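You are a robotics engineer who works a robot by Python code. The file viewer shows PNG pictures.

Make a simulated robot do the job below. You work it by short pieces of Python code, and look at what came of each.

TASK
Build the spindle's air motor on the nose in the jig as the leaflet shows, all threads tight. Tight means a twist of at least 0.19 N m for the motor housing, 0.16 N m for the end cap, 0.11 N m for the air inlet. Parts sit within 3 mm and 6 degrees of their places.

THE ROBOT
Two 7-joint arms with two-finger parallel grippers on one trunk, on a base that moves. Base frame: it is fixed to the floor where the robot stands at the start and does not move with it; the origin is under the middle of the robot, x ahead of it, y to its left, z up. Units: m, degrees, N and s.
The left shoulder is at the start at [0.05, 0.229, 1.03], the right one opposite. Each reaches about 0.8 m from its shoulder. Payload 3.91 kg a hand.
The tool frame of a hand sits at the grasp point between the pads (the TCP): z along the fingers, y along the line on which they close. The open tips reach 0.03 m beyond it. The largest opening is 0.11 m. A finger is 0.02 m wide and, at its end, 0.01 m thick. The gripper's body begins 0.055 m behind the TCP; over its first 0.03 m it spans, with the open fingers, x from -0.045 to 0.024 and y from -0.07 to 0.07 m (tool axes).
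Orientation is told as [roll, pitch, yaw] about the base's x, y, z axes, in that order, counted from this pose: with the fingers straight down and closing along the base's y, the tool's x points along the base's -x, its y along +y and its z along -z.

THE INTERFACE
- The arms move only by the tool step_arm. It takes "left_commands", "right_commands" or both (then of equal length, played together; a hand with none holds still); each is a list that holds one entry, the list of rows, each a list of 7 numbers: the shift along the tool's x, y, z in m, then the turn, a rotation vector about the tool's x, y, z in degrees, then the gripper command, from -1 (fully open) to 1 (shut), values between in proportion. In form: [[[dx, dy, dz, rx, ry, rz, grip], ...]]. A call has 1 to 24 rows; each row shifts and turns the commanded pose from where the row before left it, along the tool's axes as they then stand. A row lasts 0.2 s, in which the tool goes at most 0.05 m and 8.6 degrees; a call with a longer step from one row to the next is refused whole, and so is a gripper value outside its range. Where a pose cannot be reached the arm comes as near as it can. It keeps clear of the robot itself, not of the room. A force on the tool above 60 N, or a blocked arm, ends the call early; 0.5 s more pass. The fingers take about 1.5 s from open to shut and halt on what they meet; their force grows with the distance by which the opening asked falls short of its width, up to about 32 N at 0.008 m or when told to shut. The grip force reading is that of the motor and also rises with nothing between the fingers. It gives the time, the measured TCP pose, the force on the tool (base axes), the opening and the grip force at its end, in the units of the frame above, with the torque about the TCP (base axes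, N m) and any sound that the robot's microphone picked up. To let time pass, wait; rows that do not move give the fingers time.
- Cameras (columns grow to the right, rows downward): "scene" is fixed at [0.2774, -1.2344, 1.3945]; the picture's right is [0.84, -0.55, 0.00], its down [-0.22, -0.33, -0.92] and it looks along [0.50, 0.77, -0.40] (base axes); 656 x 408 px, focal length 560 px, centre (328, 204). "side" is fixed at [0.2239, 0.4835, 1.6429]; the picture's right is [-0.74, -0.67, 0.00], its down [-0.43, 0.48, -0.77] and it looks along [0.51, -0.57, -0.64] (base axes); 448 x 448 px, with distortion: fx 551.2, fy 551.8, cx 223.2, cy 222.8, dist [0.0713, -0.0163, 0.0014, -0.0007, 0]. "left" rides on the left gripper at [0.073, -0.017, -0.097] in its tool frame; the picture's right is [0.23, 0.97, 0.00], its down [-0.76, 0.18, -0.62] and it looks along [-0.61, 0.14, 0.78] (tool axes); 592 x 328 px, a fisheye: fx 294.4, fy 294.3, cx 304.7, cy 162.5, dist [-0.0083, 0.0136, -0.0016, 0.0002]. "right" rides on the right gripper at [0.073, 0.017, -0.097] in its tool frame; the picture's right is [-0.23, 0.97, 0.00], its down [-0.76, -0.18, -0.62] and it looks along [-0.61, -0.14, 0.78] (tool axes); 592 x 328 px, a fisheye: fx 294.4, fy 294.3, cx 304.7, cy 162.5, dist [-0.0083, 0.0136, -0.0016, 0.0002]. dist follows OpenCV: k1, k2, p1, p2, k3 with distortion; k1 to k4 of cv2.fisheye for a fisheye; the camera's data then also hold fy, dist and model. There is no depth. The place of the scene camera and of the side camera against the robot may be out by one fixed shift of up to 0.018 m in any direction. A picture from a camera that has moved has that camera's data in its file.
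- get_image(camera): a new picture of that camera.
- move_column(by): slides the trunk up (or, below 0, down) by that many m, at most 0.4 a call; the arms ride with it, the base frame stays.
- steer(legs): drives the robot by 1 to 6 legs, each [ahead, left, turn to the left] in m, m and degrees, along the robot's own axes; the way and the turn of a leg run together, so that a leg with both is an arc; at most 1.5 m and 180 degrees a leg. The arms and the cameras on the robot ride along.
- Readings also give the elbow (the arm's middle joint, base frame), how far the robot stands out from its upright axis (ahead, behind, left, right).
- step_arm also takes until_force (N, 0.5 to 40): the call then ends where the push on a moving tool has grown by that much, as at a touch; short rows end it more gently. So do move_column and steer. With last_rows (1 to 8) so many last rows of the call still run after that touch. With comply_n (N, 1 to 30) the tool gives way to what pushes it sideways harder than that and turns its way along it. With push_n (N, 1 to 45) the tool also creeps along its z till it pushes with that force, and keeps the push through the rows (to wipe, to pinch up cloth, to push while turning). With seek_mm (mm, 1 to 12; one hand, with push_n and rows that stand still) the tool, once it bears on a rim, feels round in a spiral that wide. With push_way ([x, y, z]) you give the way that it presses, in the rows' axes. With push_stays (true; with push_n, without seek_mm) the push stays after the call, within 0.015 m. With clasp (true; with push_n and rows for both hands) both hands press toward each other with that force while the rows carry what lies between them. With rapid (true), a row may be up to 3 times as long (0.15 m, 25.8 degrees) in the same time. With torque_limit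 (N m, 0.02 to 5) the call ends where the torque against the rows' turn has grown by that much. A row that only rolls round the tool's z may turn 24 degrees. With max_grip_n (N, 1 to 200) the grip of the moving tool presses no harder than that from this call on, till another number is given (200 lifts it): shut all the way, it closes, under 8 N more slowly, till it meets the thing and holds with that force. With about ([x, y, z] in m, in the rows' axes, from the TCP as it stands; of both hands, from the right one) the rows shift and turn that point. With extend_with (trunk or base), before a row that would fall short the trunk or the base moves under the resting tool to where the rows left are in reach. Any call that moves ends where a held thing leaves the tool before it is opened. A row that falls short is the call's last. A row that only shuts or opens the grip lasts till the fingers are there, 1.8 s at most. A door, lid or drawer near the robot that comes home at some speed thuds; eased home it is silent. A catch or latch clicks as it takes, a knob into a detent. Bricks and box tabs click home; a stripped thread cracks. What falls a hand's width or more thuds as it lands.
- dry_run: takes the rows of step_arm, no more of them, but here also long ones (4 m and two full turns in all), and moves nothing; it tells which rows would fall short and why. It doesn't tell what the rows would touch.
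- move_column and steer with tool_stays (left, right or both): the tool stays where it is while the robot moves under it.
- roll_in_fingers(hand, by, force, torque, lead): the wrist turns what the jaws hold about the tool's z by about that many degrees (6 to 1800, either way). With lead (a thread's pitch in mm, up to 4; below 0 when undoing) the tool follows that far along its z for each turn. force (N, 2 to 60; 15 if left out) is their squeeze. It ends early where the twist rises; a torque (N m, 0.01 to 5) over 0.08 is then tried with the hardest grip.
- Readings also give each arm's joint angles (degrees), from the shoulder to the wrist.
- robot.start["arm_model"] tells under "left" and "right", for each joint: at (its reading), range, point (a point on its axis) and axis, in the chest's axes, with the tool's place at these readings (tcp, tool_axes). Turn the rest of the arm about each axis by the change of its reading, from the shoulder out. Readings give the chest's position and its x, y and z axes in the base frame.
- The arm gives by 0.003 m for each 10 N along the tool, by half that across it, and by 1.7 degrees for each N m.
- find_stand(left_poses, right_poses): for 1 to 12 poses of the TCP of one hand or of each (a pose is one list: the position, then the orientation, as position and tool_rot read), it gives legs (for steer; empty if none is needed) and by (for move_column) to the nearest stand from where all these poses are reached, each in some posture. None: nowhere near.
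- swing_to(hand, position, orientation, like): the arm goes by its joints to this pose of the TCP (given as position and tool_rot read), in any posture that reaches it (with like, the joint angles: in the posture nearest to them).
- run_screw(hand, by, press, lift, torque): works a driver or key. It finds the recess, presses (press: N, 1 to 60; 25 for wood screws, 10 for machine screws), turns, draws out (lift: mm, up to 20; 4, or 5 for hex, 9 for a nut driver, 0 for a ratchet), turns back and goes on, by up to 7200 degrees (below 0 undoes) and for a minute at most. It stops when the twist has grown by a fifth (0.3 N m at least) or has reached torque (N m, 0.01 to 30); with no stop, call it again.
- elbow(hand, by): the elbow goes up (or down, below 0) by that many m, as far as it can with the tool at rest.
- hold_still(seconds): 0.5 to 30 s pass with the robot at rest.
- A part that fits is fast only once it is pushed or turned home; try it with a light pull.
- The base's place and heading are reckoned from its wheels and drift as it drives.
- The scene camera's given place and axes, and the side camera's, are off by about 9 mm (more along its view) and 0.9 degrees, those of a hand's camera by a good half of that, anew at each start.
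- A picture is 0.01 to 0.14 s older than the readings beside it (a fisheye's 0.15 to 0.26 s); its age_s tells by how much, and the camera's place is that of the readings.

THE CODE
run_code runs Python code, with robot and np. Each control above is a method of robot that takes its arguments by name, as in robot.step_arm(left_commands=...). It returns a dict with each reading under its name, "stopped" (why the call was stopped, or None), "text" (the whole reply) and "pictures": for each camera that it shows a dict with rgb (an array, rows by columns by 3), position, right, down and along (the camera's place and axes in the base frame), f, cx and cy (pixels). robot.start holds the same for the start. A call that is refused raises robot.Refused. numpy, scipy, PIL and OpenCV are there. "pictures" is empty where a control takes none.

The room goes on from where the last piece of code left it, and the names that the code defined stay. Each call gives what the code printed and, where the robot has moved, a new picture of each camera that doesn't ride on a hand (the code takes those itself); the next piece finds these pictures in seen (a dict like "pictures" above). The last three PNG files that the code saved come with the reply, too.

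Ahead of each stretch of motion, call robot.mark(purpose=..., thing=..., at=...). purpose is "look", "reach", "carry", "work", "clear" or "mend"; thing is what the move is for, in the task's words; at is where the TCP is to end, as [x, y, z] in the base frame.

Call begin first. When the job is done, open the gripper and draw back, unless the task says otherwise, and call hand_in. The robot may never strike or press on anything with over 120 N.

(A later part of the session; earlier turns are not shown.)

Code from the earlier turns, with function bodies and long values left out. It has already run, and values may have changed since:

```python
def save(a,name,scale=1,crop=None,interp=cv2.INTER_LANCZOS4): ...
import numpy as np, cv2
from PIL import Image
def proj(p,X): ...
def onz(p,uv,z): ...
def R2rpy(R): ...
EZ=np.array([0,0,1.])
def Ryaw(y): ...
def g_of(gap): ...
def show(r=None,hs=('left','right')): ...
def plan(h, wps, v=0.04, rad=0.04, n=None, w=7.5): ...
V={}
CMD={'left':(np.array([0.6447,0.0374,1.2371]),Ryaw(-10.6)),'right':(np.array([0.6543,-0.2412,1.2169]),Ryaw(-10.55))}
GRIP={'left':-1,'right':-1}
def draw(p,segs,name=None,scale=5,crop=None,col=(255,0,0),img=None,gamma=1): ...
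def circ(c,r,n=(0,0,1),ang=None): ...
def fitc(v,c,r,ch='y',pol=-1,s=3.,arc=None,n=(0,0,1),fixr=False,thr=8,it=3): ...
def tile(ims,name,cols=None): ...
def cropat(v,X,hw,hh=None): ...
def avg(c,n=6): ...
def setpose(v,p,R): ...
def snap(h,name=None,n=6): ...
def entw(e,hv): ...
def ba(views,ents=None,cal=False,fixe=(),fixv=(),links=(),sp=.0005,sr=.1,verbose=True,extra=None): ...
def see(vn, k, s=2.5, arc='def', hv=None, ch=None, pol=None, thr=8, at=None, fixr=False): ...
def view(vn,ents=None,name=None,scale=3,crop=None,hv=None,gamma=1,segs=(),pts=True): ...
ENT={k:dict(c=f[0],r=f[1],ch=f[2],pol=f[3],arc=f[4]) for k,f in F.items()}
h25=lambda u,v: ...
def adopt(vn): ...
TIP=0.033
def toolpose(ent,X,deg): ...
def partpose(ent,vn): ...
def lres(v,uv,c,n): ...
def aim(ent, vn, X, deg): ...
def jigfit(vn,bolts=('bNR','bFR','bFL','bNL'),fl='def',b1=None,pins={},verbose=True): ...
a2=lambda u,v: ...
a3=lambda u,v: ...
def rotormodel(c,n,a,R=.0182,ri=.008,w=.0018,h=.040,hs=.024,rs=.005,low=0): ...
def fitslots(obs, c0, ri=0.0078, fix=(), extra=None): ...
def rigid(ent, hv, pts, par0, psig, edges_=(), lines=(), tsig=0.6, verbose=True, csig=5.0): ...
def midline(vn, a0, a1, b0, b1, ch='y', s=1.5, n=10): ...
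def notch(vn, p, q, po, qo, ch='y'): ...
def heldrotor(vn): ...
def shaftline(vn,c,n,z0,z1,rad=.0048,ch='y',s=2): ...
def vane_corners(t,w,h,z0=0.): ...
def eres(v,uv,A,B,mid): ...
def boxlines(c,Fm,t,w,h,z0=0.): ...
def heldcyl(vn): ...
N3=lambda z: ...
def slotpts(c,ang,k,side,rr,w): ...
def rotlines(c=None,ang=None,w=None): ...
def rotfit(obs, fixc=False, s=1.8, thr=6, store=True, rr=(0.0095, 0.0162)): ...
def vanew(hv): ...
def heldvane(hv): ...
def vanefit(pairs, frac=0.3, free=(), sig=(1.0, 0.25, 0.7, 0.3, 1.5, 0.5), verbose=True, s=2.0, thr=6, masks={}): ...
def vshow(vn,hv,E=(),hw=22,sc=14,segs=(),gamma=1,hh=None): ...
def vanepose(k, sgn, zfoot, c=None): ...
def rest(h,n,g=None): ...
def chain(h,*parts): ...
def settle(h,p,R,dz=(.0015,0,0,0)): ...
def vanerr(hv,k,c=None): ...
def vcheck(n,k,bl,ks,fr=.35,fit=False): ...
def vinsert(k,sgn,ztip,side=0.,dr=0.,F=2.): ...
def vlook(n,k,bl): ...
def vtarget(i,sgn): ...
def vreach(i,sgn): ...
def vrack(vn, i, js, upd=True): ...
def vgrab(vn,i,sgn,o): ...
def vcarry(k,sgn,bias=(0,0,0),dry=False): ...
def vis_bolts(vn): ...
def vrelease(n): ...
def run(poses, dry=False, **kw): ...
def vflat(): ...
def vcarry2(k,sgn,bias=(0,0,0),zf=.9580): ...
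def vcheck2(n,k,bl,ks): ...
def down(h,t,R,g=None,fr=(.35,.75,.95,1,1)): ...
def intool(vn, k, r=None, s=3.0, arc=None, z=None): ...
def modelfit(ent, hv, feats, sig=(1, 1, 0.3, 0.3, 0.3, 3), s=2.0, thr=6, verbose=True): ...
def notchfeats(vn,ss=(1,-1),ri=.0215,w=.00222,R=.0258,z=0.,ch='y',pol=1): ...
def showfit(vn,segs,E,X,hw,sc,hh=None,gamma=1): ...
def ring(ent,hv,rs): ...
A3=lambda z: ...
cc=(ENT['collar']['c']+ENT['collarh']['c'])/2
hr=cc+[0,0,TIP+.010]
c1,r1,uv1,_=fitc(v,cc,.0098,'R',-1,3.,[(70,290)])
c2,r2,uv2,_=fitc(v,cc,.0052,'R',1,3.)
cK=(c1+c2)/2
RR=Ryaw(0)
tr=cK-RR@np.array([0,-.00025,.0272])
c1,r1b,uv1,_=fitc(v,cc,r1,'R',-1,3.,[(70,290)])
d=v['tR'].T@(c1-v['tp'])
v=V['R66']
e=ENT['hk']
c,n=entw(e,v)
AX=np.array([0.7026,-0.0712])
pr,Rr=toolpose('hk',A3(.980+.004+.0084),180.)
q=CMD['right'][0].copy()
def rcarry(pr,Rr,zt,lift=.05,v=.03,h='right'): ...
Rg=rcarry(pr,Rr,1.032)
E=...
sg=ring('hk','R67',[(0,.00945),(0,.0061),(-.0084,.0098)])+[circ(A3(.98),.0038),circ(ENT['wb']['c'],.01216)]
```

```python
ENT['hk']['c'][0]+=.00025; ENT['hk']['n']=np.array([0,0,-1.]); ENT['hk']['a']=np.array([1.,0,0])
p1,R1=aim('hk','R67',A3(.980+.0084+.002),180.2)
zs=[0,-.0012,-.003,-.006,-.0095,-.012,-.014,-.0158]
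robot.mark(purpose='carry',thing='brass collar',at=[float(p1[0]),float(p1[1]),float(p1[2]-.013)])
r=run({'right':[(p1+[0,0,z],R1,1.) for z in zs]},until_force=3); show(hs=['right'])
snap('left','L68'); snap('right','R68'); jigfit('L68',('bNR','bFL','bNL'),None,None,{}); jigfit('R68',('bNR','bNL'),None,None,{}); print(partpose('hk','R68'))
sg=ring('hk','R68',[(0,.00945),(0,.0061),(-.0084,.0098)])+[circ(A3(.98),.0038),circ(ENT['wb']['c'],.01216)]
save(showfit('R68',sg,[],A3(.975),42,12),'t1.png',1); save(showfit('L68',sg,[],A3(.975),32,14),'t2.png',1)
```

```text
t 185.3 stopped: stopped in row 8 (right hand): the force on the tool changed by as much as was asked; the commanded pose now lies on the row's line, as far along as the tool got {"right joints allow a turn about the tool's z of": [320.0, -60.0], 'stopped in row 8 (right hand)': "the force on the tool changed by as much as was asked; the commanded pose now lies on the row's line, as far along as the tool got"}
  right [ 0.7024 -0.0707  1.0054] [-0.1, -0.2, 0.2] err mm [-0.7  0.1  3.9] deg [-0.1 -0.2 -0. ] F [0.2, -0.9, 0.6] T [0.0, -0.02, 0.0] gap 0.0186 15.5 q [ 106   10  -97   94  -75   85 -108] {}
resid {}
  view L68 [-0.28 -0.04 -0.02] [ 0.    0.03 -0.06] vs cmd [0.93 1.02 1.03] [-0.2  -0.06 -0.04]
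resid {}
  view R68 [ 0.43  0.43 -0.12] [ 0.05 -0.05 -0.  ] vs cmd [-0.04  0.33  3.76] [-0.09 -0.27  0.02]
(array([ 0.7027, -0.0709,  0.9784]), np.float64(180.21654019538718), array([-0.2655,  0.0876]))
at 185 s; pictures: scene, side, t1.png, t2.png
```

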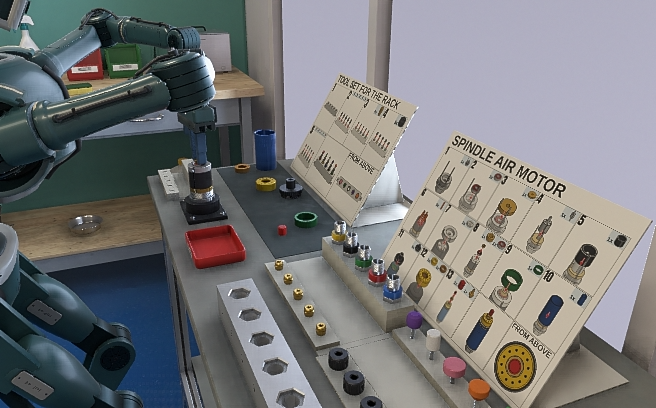

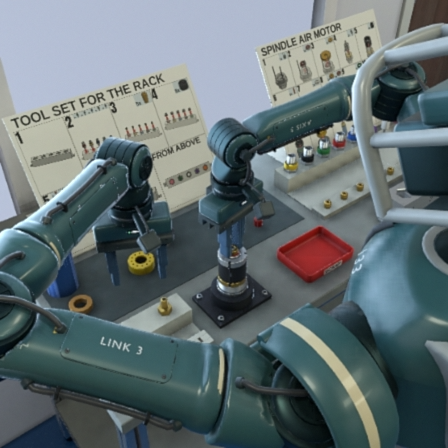

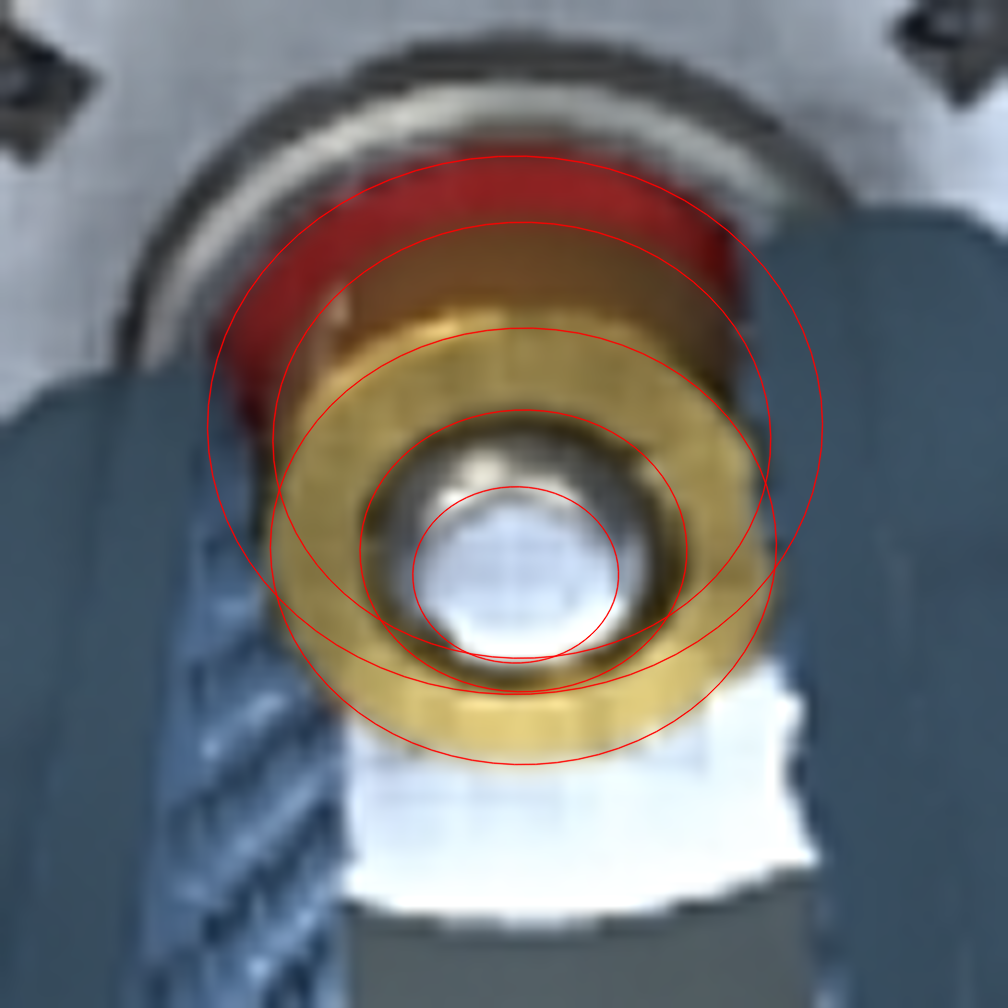

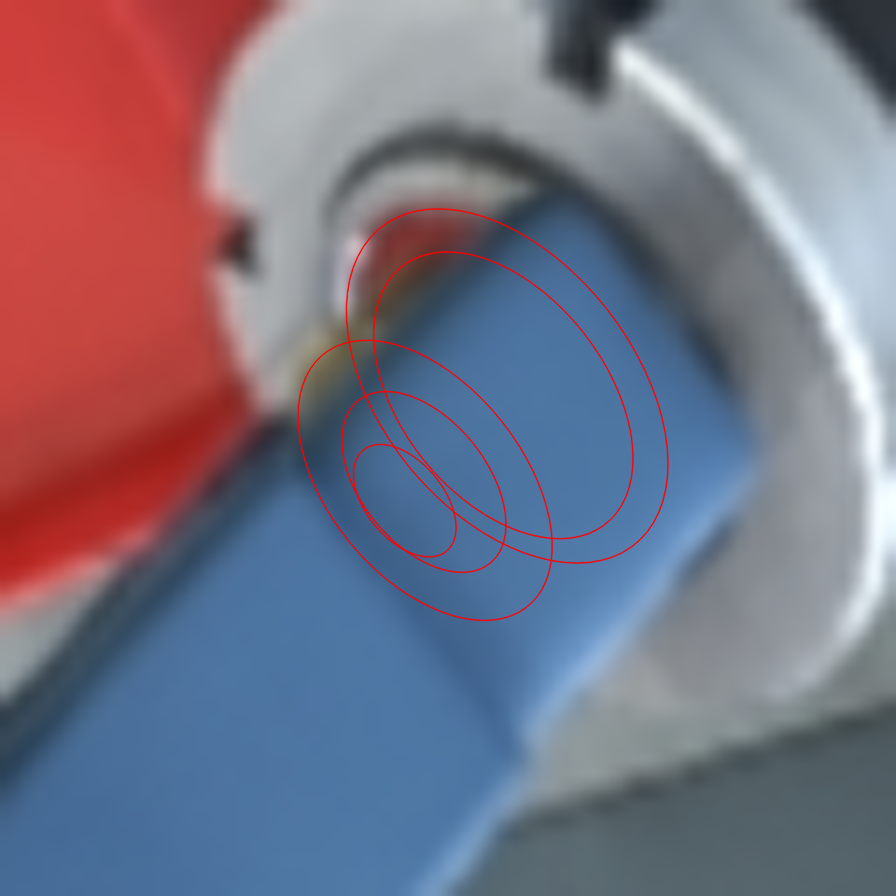

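```python
ch_=ENT['hous']['c']; vs=[n for n in V if 'tp' in V[n] and 15<proj(V[n],ch_)[0]<580 and 10<proj(V[n],ch_)[1]<225]
print([(n,round(float(np.linalg.norm(V[n]['position']-ch_)),2)) for n in vs])
ims=[]
for vn in [n for n in vs if n in('L2','L3','L4','L37','L39','L38')][:6]:
    a=draw(V[vn],[circ(ch_,.0303),circ(ch_-[0,0,.105],.0303),circ(ch_,.0265)],None,4,cropat(V[vn],ch_-[0,0,.04],70)); cv2.putText(a,vn,(5,20),0,.7,(255,0,0),2); ims.append(a)
tile(ims,'t1.png',3); save(np.array(Image.open('t1.png')),'t1.png',1)
for vn,uv in(('L37',h25(1250,485)),('L46',h25(1470,128)),('L41',h25(1248,490))): print(vn,np.round(onz(V[vn],uv,.851),3))
sc=avg('scene'); save(sc['rgb'],'t2.png',4,(330,110,656,408))
```

```text
[('L1', 0.56), ('R1', 0.61), ('L2', 0.31), ('L37', 0.4), ('L38', 0.39), ('L39', 0.39)]
L37 [1.029 0.087 0.851]
L46 [1.033 0.086 0.851]
L41 [ 0.956 -0.334  0.851]
at 185 s; pictures: t1.png, t2.png
```

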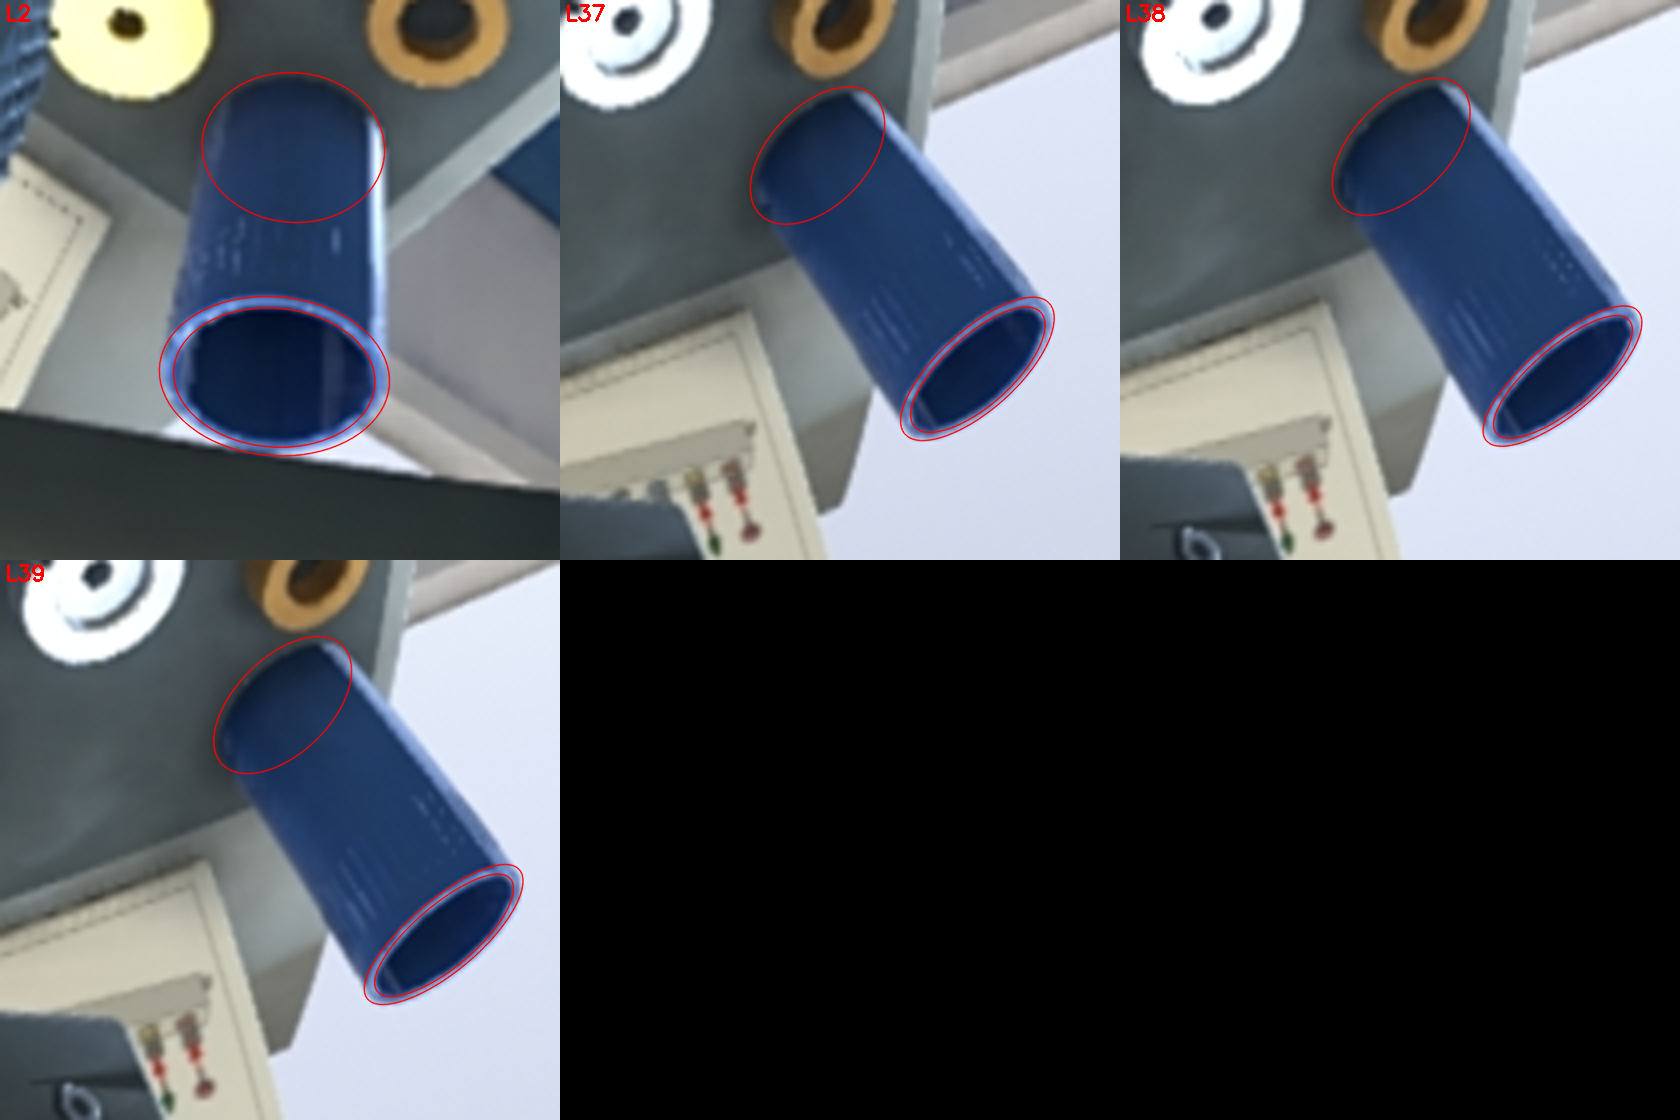

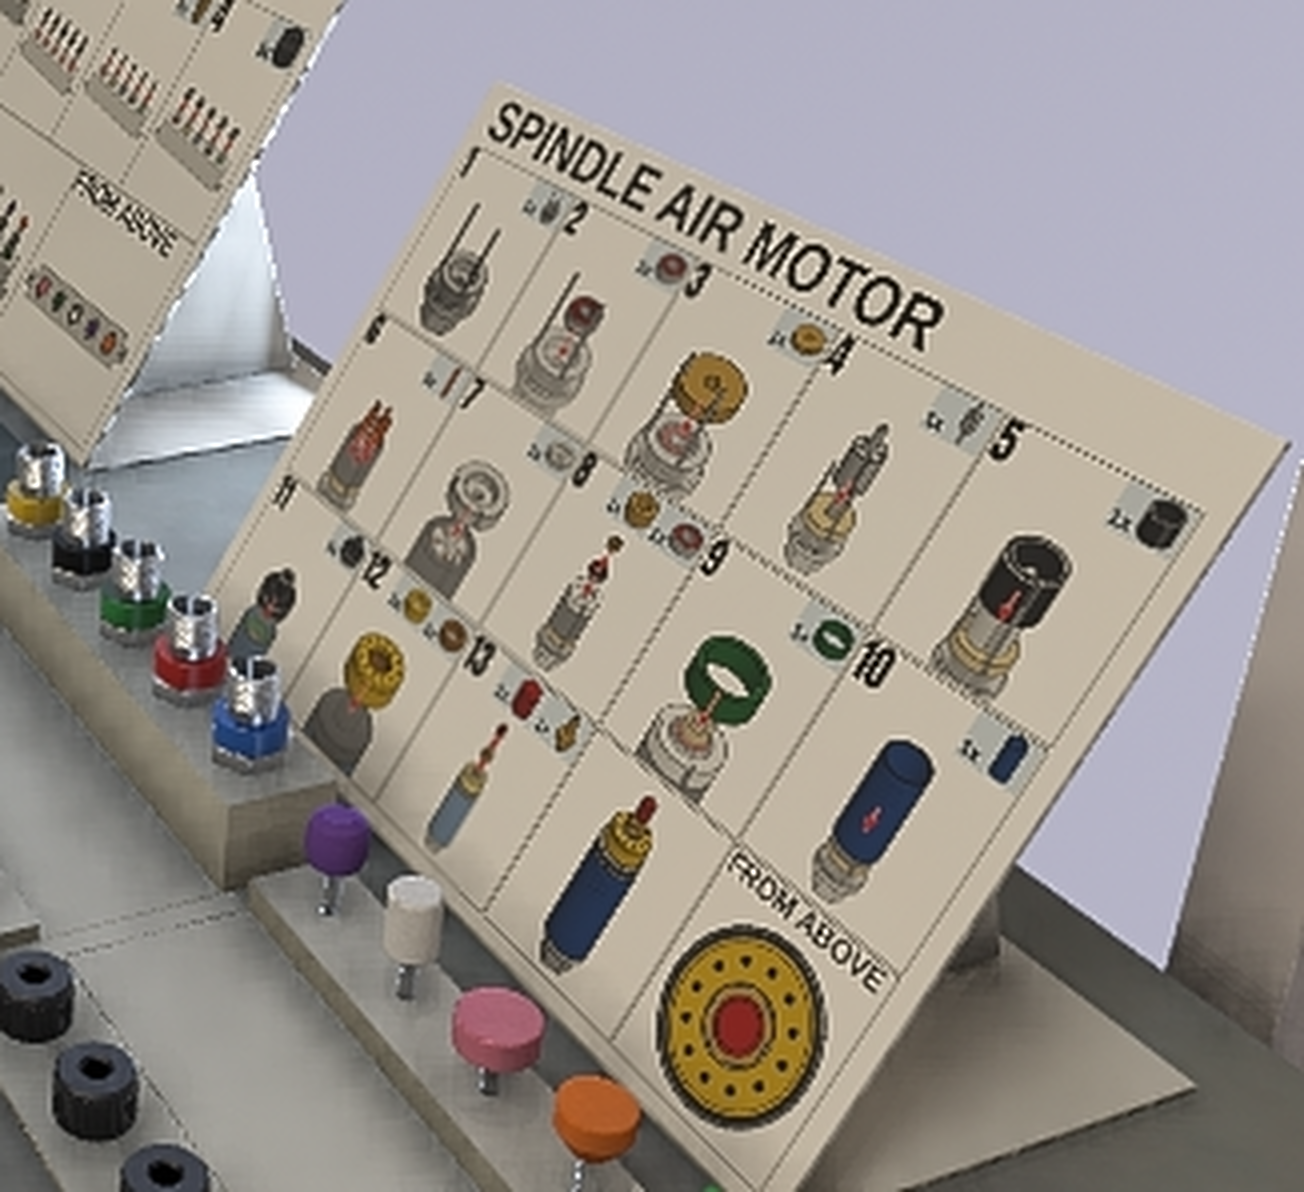

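```python
adopt('R68'); adopt('L68')
cg=(ENT['green']['c']+ENT['greenh']['c'])/2; hr=cg+[0,0,TIP+.010]; hl=ch_+[0,0,TIP+.010]
q=CMD['right'][0].copy()
Rg=chain('right',lambda:rest('right',2,g_of(.03)),lambda:[(q+[0,0,z],CMD['right'][1],GRIP['right']) for z in(.006,.016)],
   lambda:plan('right',[(np.r_[q[:2],1.028],0,None),(np.r_[(q*.5+hr*.5)[:2],1.012],-4,.066),(hr+[0,0,.035],-8,None),(hr,None,None)],v=.036,rad=[.006,.06,.025]))
L=chain('left',lambda:rest('left',4),lambda:plan('left',[(hl+[-.03,0,.028],-14,.076),(hl+[0,0,.018],-12,None),(hl,None,None)],v=.03,rad=[.04,.012],n=len(Rg)-4))
Rg+=[Rg[-1]]*2; L+=[L[-1]]*2
print([(round(float(np.linalg.norm(b[0][:2]-ch_[:2])),3),round(float(b[0][2]-TIP),3)) for b in L])
run({'left':list(L),'right':list(Rg)},dry=True)
```

```text
[(0.217, 0.998), (0.217, 0.998), (0.217, 0.998), (0.217, 0.998), (0.202, 0.998), (0.175, 0.997), (0.148, 0.996), (0.122, 0.995), (0.095, 0.994), (0.068, 0.993), (0.041, 0.992), (0.015, 0.987), (0.0, 0.975), (0.0, 0.964), (0.0, 0.964), (0.0, 0.964)]
every row is in reach
at 185 s; pictures: scene, side
```

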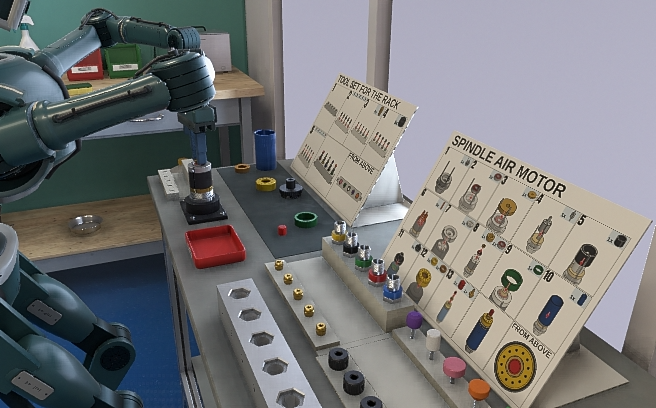

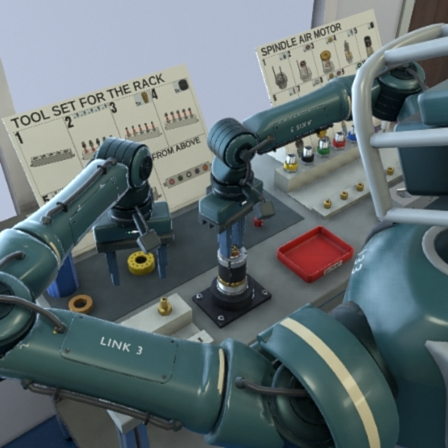

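```python
robot.mark(purpose='reach',thing='green spacer ring',at=[float(x) for x in hr])
r=run({'left':list(L),'right':list(Rg)}); show()
snap('left','L69'); snap('right','R69')
save(view('L69',['hous'],None,2.5,segs=[circ(ch_-[0,0,.105],.0295)]),'t1.png',1); save(view('R69',['green','greenh'],None,2.5),'t2.png',1)
```

```text
t 188.9 stopped: None {"left joints allow a turn about the tool's z of": [180.0, -160.0], "right joints allow a turn about the tool's z of": [320.0, -20.0]}
  left [0.9647 0.1239 0.9978] [-0.1, 0.0, -12.2] err mm [-1.1 -0.3  0.5] deg [-0.1   0.02 -0.2 ] F [0.0, 0.4, 0.9] T [0.01, 0.02, 0.03] gap 0.0763 0.1 q [ 102   24 -109   43  108  -89   15] {'left_mean force': [-0.13, -0.1, -0.24]}
  right [ 0.8741 -0.2583  0.9059] [-0.2, 0.4, -7.8] err mm [-1.4 -1.5 -2.2] deg [-0.14  0.42  0.2 ] F [0.2, 0.1, 0.4] T [0.0, -0.04, 0.01] gap 0.0657 0.0 q [  91   13 -101   49  -82   83 -147] {'right_mean force': [0.07, 0.19, -0.35]}
at 189 s; pictures: scene, side, t1.png, t2.png
```

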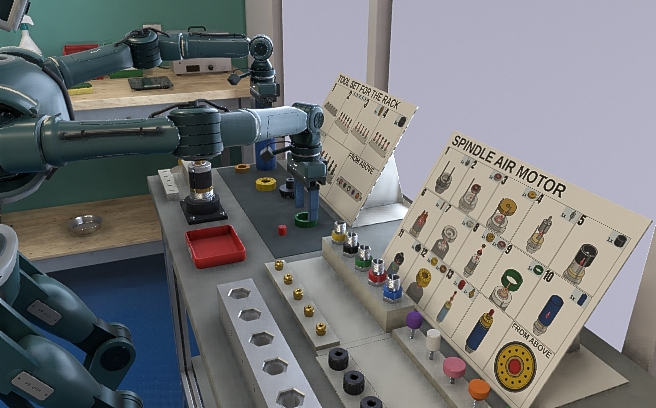

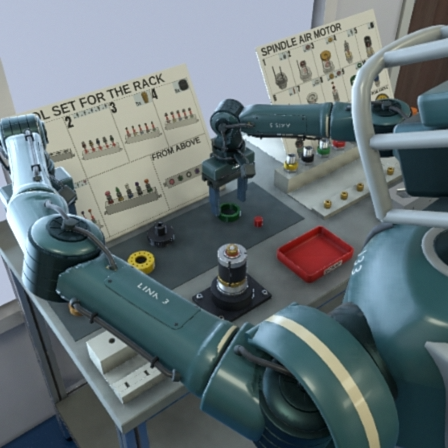

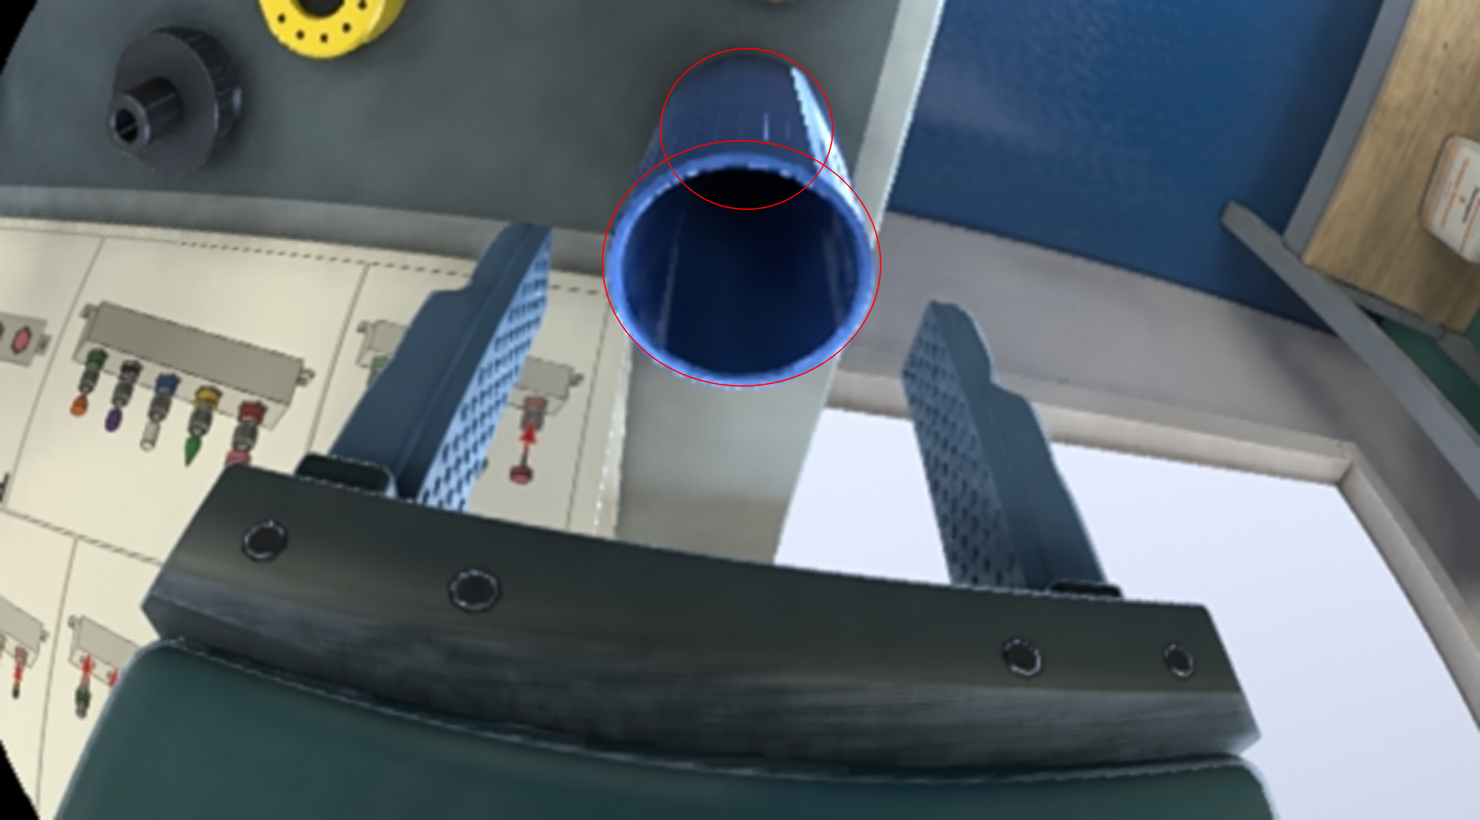

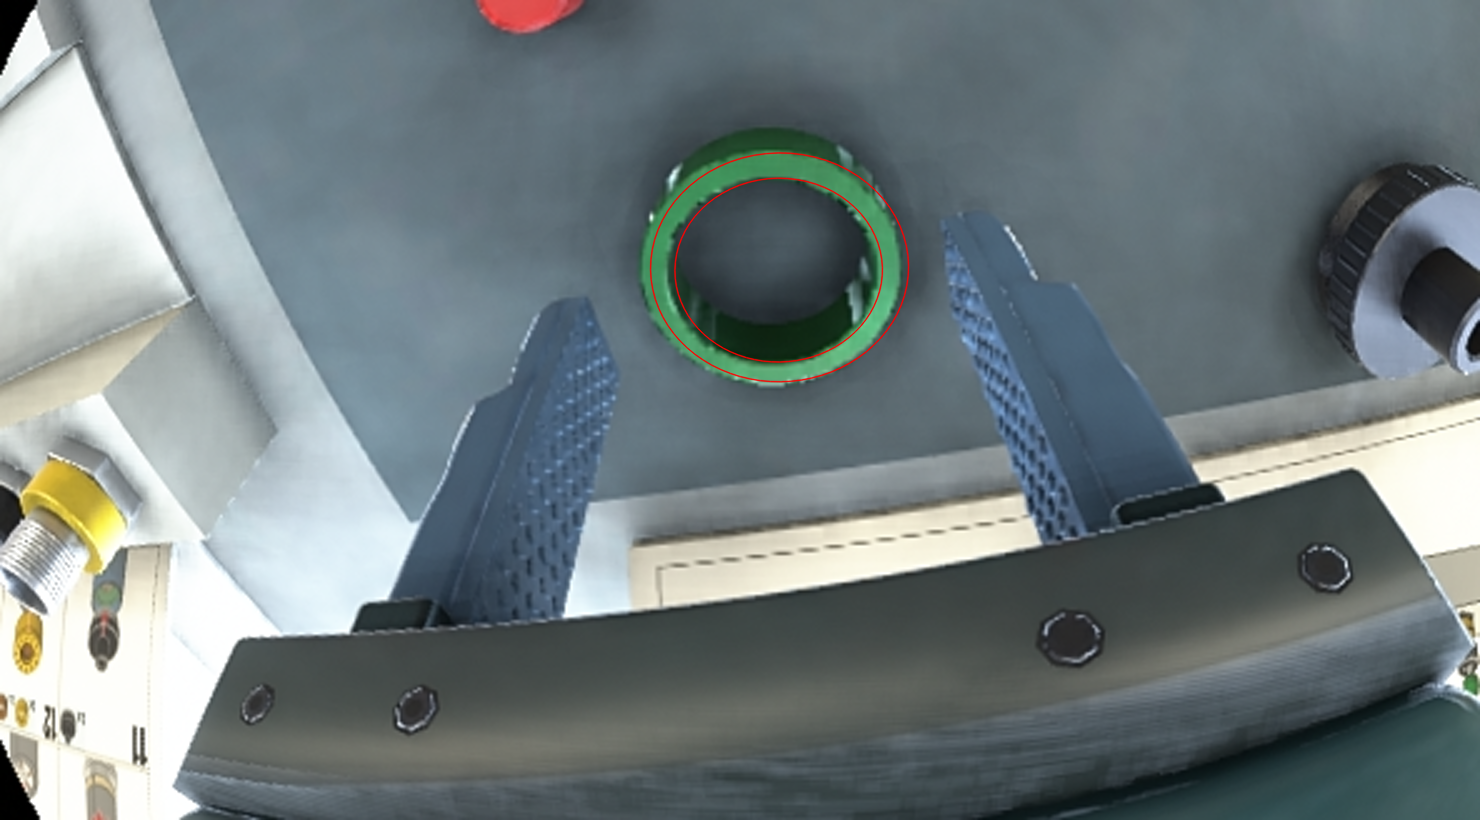

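```python
ENT['housi']=dict(c=ch_.copy(),r=.0262,ch='b',pol=1,arc=None); ENT['hous']['r']=.0293
for vn in('L69','L2','L37','L38'):
    print(vn,see(vn,'housi',s=5 if vn=='L69' else 2,arc=[(0,360)]),see(vn,'hous',s=5 if vn=='L69' else 2,arc=[(-60,60)]))
ba(['L69','L2','L37','L38'],ents=['hous','housi'],fixv=['L2','L37','L38'],links=[('hous','housi',np.zeros(3),.0002)])
ch_=(ENT['hous']['c']+ENT['housi']['c'])/2; v=V['L69']; print('in tool',np.round(v['tR'].T@(ch_-v['tp'])*1e3,2))
save(view('L69',['hous','housi'],None,7,(220,10,380,170),segs=[circ(np.r_[ch_[:2],.849],.029)]),'t1.png',1)
cG,_=intool('R69','greenh',.0206,s=4); cG2,_=intool('R69','green',.0255,s=4,arc=[(-40,40)]); cG3,_=intool('R69','green',.0258,s=4,arc=[(70,290)])
print(fitc(V['R69'],cG,.0206,'g',1,2.)[1],fitc(V['R69'],cG,.0258,'gr',-1,2.,[(70,290)])[:2],cG)
```

```text
L69 (array([ 1.22, -0.28,  0.  ]), np.float64(25.82), 89, np.float64(0.2)) (array([2.66, 0.26, 0.  ]), np.float64(30.17), 25, np.float64(0.27))
L2 (array([-1.23, -0.59,  0.  ]), np.float64(25.43), 102, np.float64(0.19)) (array([-1.66, -1.27,  0.  ]), np.float64(28.29), 38, np.float64(0.15))
L37 (array([-1.07, -0.62,  0.  ]), np.float64(25.33), 88, np.float64(0.19)) (array([-1.81, -1.15,  0.  ]), np.float64(28.84), 35, np.float64(0.08))
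L38 (array([-0.02, -0.14,  0.  ]), np.float64(25.4), 88, np.float64(0.22)) (array([-1.47, -0.83,  0.  ]), np.float64(28.42), 34, np.float64(0.08))
resid {'L69:hous': 0.46}
   hous [964.96 123.6  954.43] r 29.01 sd [0.26 0.13 0.22 0.2 ] 
   housi [964.45 123.32 954.59] r 25.72 sd [0.23 0.12 0.16 0.16] 
  view L69 [-1.86 -0.67 -0.99] [ 0.    0.01 -0.  ] vs cmd [-2.25 -1.35 -0.76] [-0.06  0.06 -0.13]
in tool [-1.05  0.92 42.02]
R69 greenh by reading [-0.74  0.15 41.11] by size [-0.37  0.22 40.39] 86 0.25
R69 green by reading [-0.04 -0.07 41.01] by size [-0.25 -0.11 41.42] 24 0.19
R69 green by reading [-1.06 -0.17 41.01] by size [-1.84 -0.33 42.53] 67 0.22
0.020722360795942706 (array([ 0.8751, -0.2585,  0.8651]), np.float64(0.025748866276190364)) [ 0.8751 -0.2581  0.8651]
at 189 s; pictures: t1.png
```

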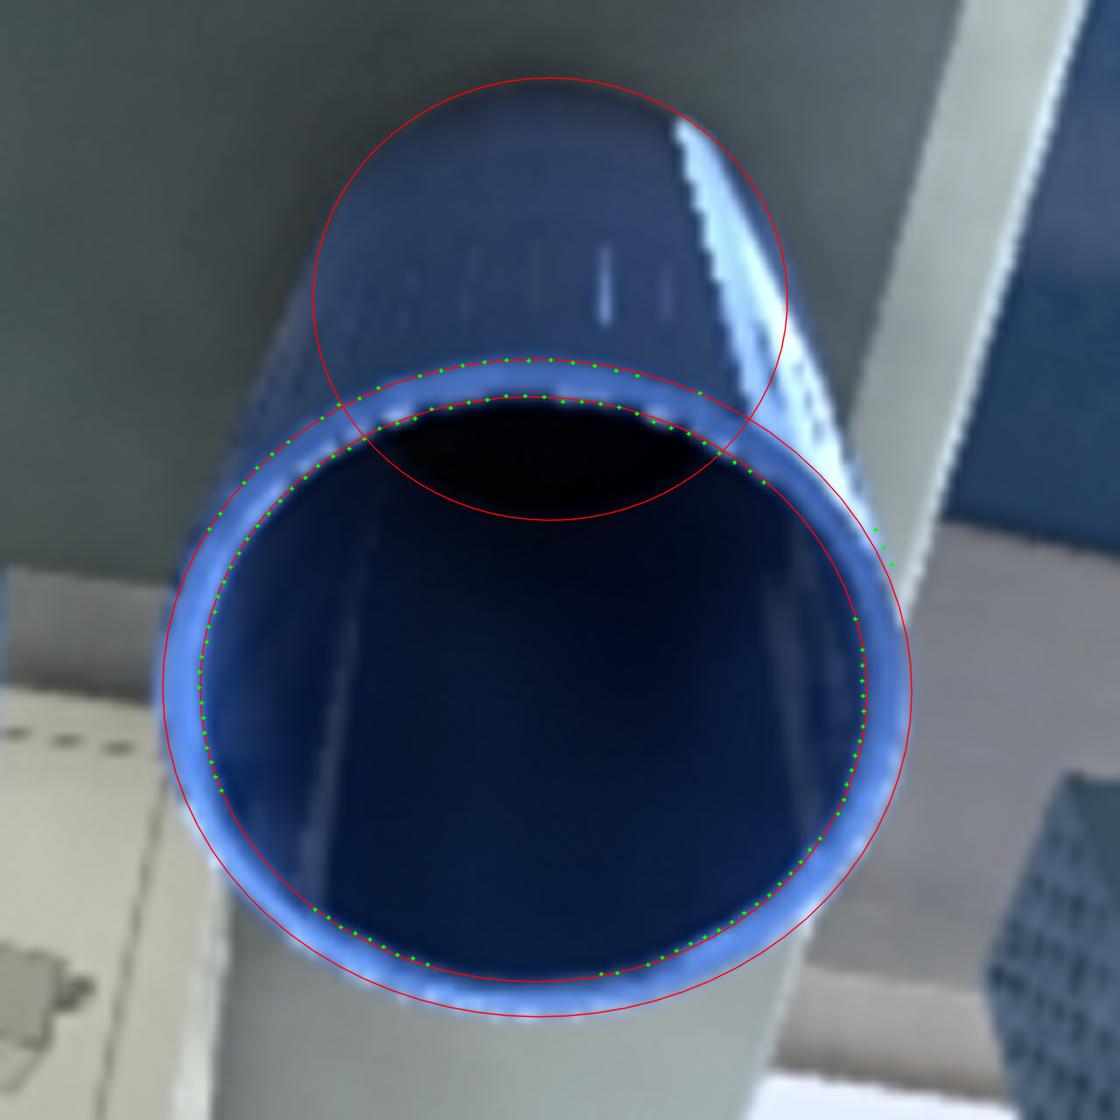

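```python
adopt('L69'); adopt('R69'); RL=Ryaw(-12); RR=Ryaw(-8)
cH=ENT['housi']['c'].copy(); cG=(cG+cG3)/2
tl=cH-RL@np.array([0,.00015,.005]); tr=cG-RR@np.array([0,-.0003,.022])
fr=(.25,.55,.82,.96,1,1)
robot.mark(purpose='reach',thing='green spacer ring',at=[float(x) for x in tr])
r=run({'left':down('left',tl,RL,g_of(.069),fr),'right':down('right',tr,RR,g_of(.061),fr)}); show()
snap('left','L70'); snap('right','R70')
a,_=intool('L70','housi',.02572,s=4); b,_=intool('R70','greenh',.0207,s=4)
dl=V['L70']['tR'].T@(a-V['L70']['tp']); dr=V['R70']['tR'].T@(b-V['R70']['tp'])
if np.abs(dl[:2]).max()<.0013 and np.abs(dr[:2]).max()<.0013:
    r=run({'left':rest('left',2,1.),'right':rest('right',2,1.)},max_grip_n=20); show()
snap('left','L71'); snap('right','R71')
intool('L71','housi',.02572,s=4); intool('R71','greenh',.0207,s=4)
save(view('L71',['housi'],None,2.5),'t1.png',1); save(view('R71',['greenh'],None,2.5),'t2.png',1)
```

```text
t 190.4 stopped: None {"left joints allow a turn about the tool's z of": [190.0, -160.0], "right joints allow a turn about the tool's z of": [320.0, -20.0]}
  left [0.9663 0.1226 0.9602] [-0.2, 0.0, -11.7] err mm [ 1.9 -0.6  0.6] deg [-0.2   0.04  0.3 ] F [-0.6, -0.1, -0.3] T [0.01, 0.02, 0.02] gap 0.0693 0.0 q [  99   24 -110   44  107  -85   16] {}
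  right [ 0.8739 -0.2573  0.8878] [0.2, 0.2, -8.2] err mm [-1.4  0.7  0.7] deg [ 0.23  0.17 -0.2 ] F [0.8, -0.2, 0.3] T [-0.04, -0.02, 0.03] gap 0.0614 0.1 q [  89   13 -102   49  -82   80 -147] {}
L70 housi by reading [ 1.38 -0.36  4.75] by size [-0.3  -0.07  7.12] 111 0.2
R70 greenh by reading [ 0.22  0.23 21.6 ] by size [-0.38  0.1  22.6 ] 81 0.29
L71 housi by reading [ 1.39 -0.36  4.75] by size [-0.3  -0.07  7.13] 111 0.2
R71 greenh by reading [ 0.2   0.23 21.6 ] by size [-0.39  0.11 22.59] 80 0.29
at 190 s; pictures: scene, side, t1.png, t2.png
```

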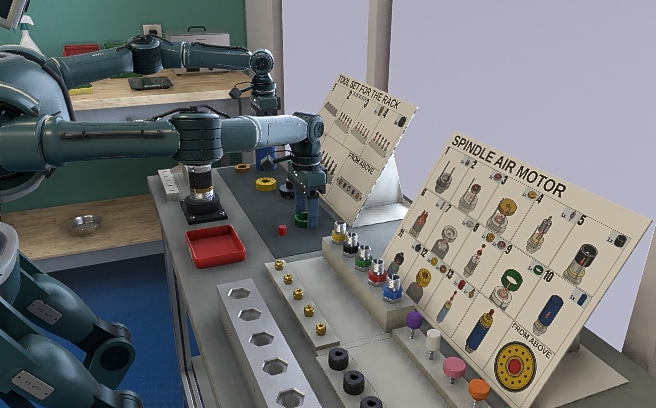

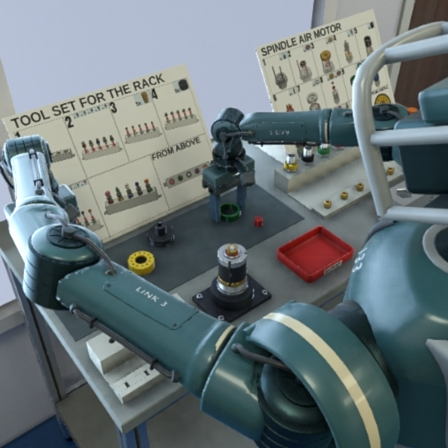

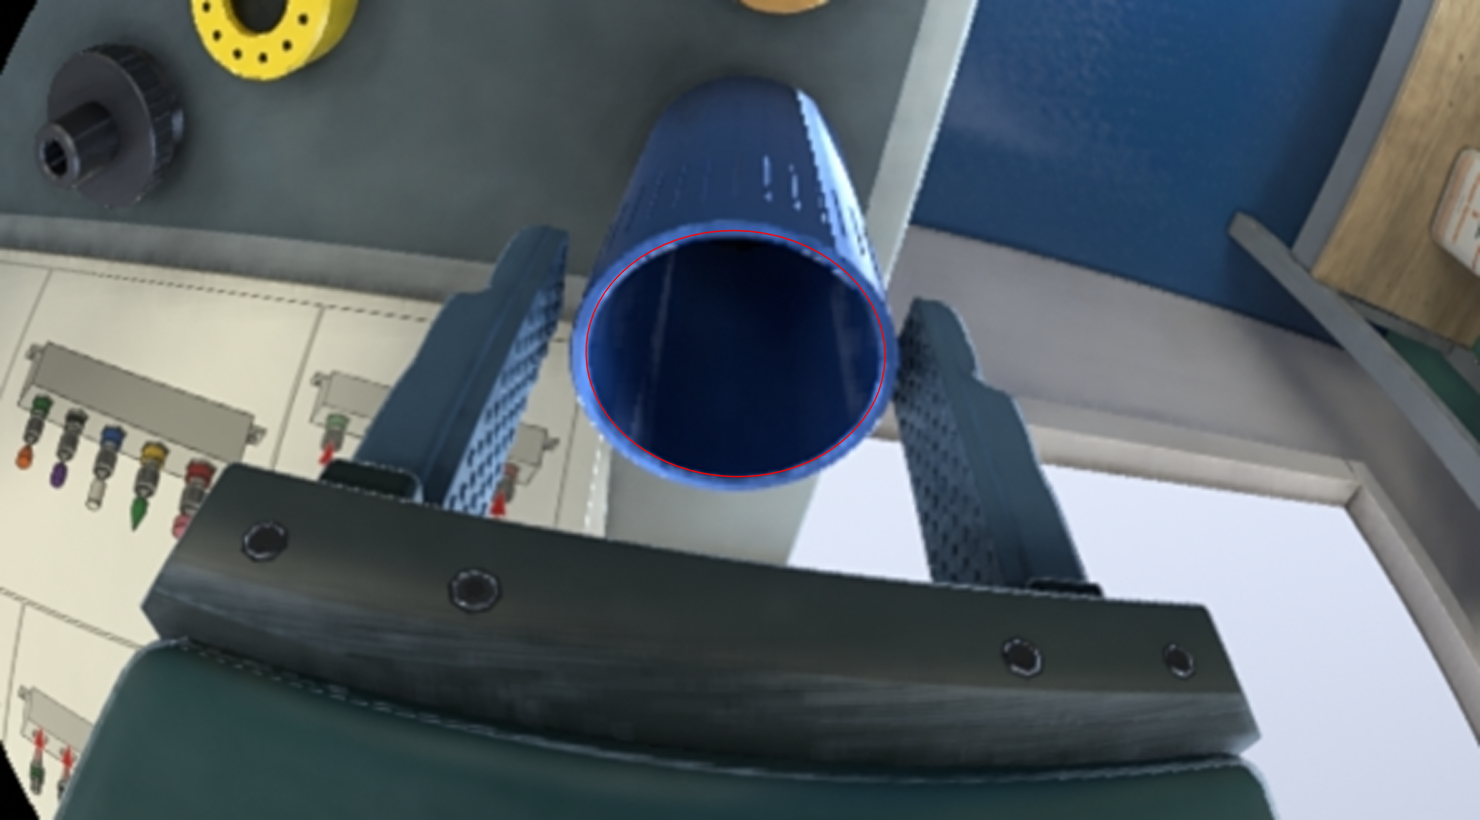

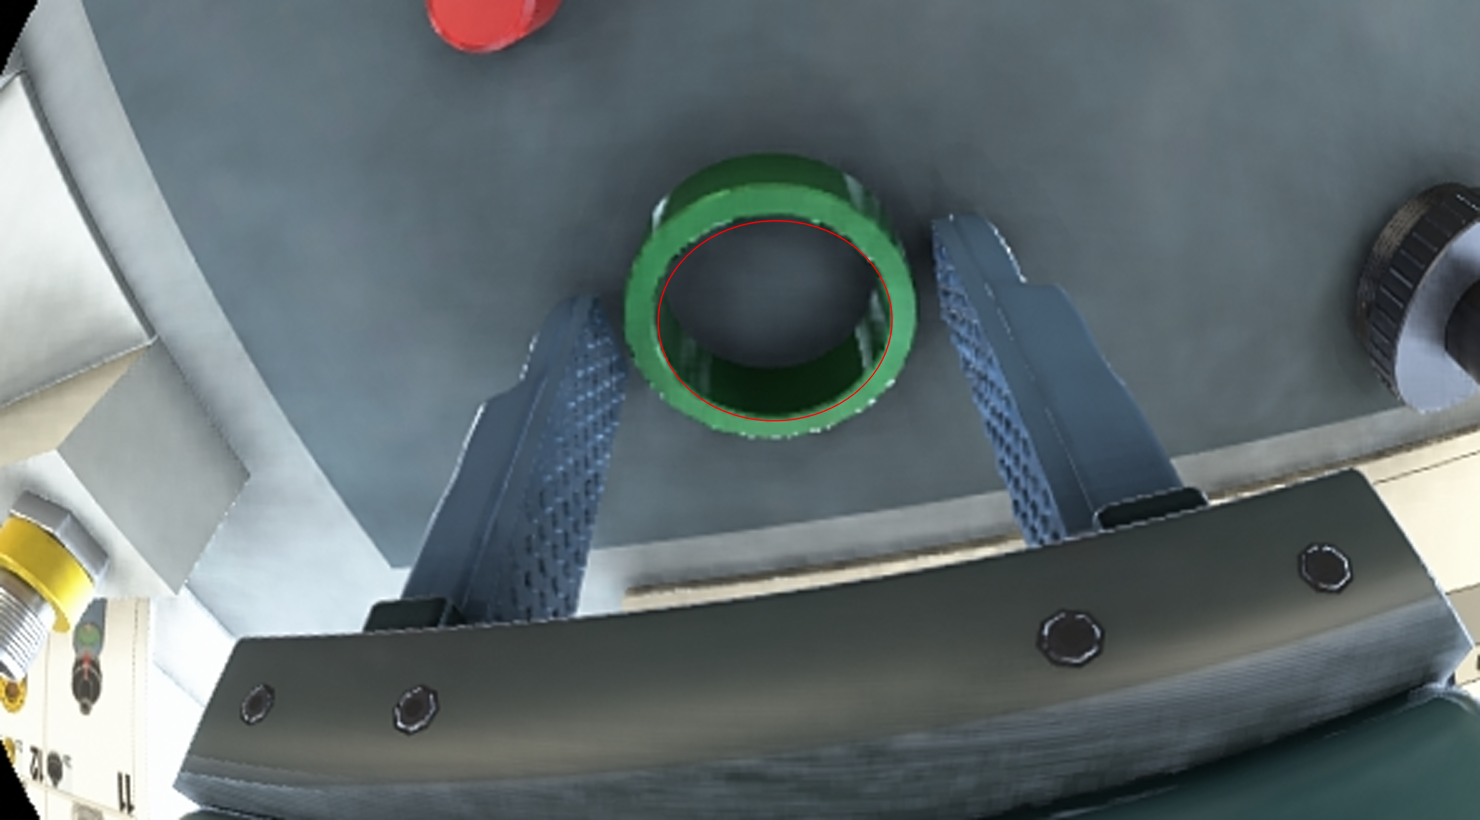

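```python
for vn in('L69','L70'): setpose(V[vn],*V[vn]['prior']); print(V[vn]['tp'],V[vn]['read'][0],V[vn]['cmd'][0])
print(see('L70','housi',s=4,arc=[(0,360)]),see('L70','hous',s=4,arc=[(-50,50)]))
ba(['L69','L70','L2','L37','L38'],ents=['housi'],fixv=['L2','L37','L38'])
for vn in('L69','L70'): v=V[vn]; print('in tool',np.round(v['tR'].T@(ENT['housi']['c']-v['tp'])*1e3,2))
c=ENT['housi']['c']
save(view('L70',['housi'],None,6,(210,20,380,210),segs=[circ(np.r_[c[:2],.849],.0293),circ(c,.0293)]),'t1.png',1)
save(view('L69',['housi'],None,6,(210,10,380,170),segs=[circ(np.r_[c[:2],.849],.0293),circ(c,.0293)]),'t2.png',1)
```

```text
[0.9654 0.1235 0.9975] [0.9647 0.1239 0.9978] [0.9658 0.1242 0.9973]
[0.9665 0.1231 0.9593] [0.9663 0.1226 0.9602] [0.9644 0.1232 0.9596]
(array([ 0.63, -0.31,  0.  ]), np.float64(25.14), 111, np.float64(0.2)) (array([-1.08, -0.82,  0.  ]), np.float64(26.72), 26, np.float64(0.26))
resid {}
   housi [964.44 123.45 954.58] r 25.43 sd [0.23 0.13 0.17 0.13] 
  view L69 [-1.74 -0.45 -1.06] [-0.01  0.05  0.  ] vs cmd [-2.14 -1.13 -0.82] [-0.08  0.09 -0.13]
  view L70 [-0.77  0.44  0.12] [ 0.01  0.02 -0.  ] vs cmd [ 1.31  0.37 -0.13] [-0.14  0.03  0.4 ]
in tool [-0.76  0.64 41.88]
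in tool [ 1.24 -0.34  4.88]
at 190 s; pictures: t1.png, t2.png
```

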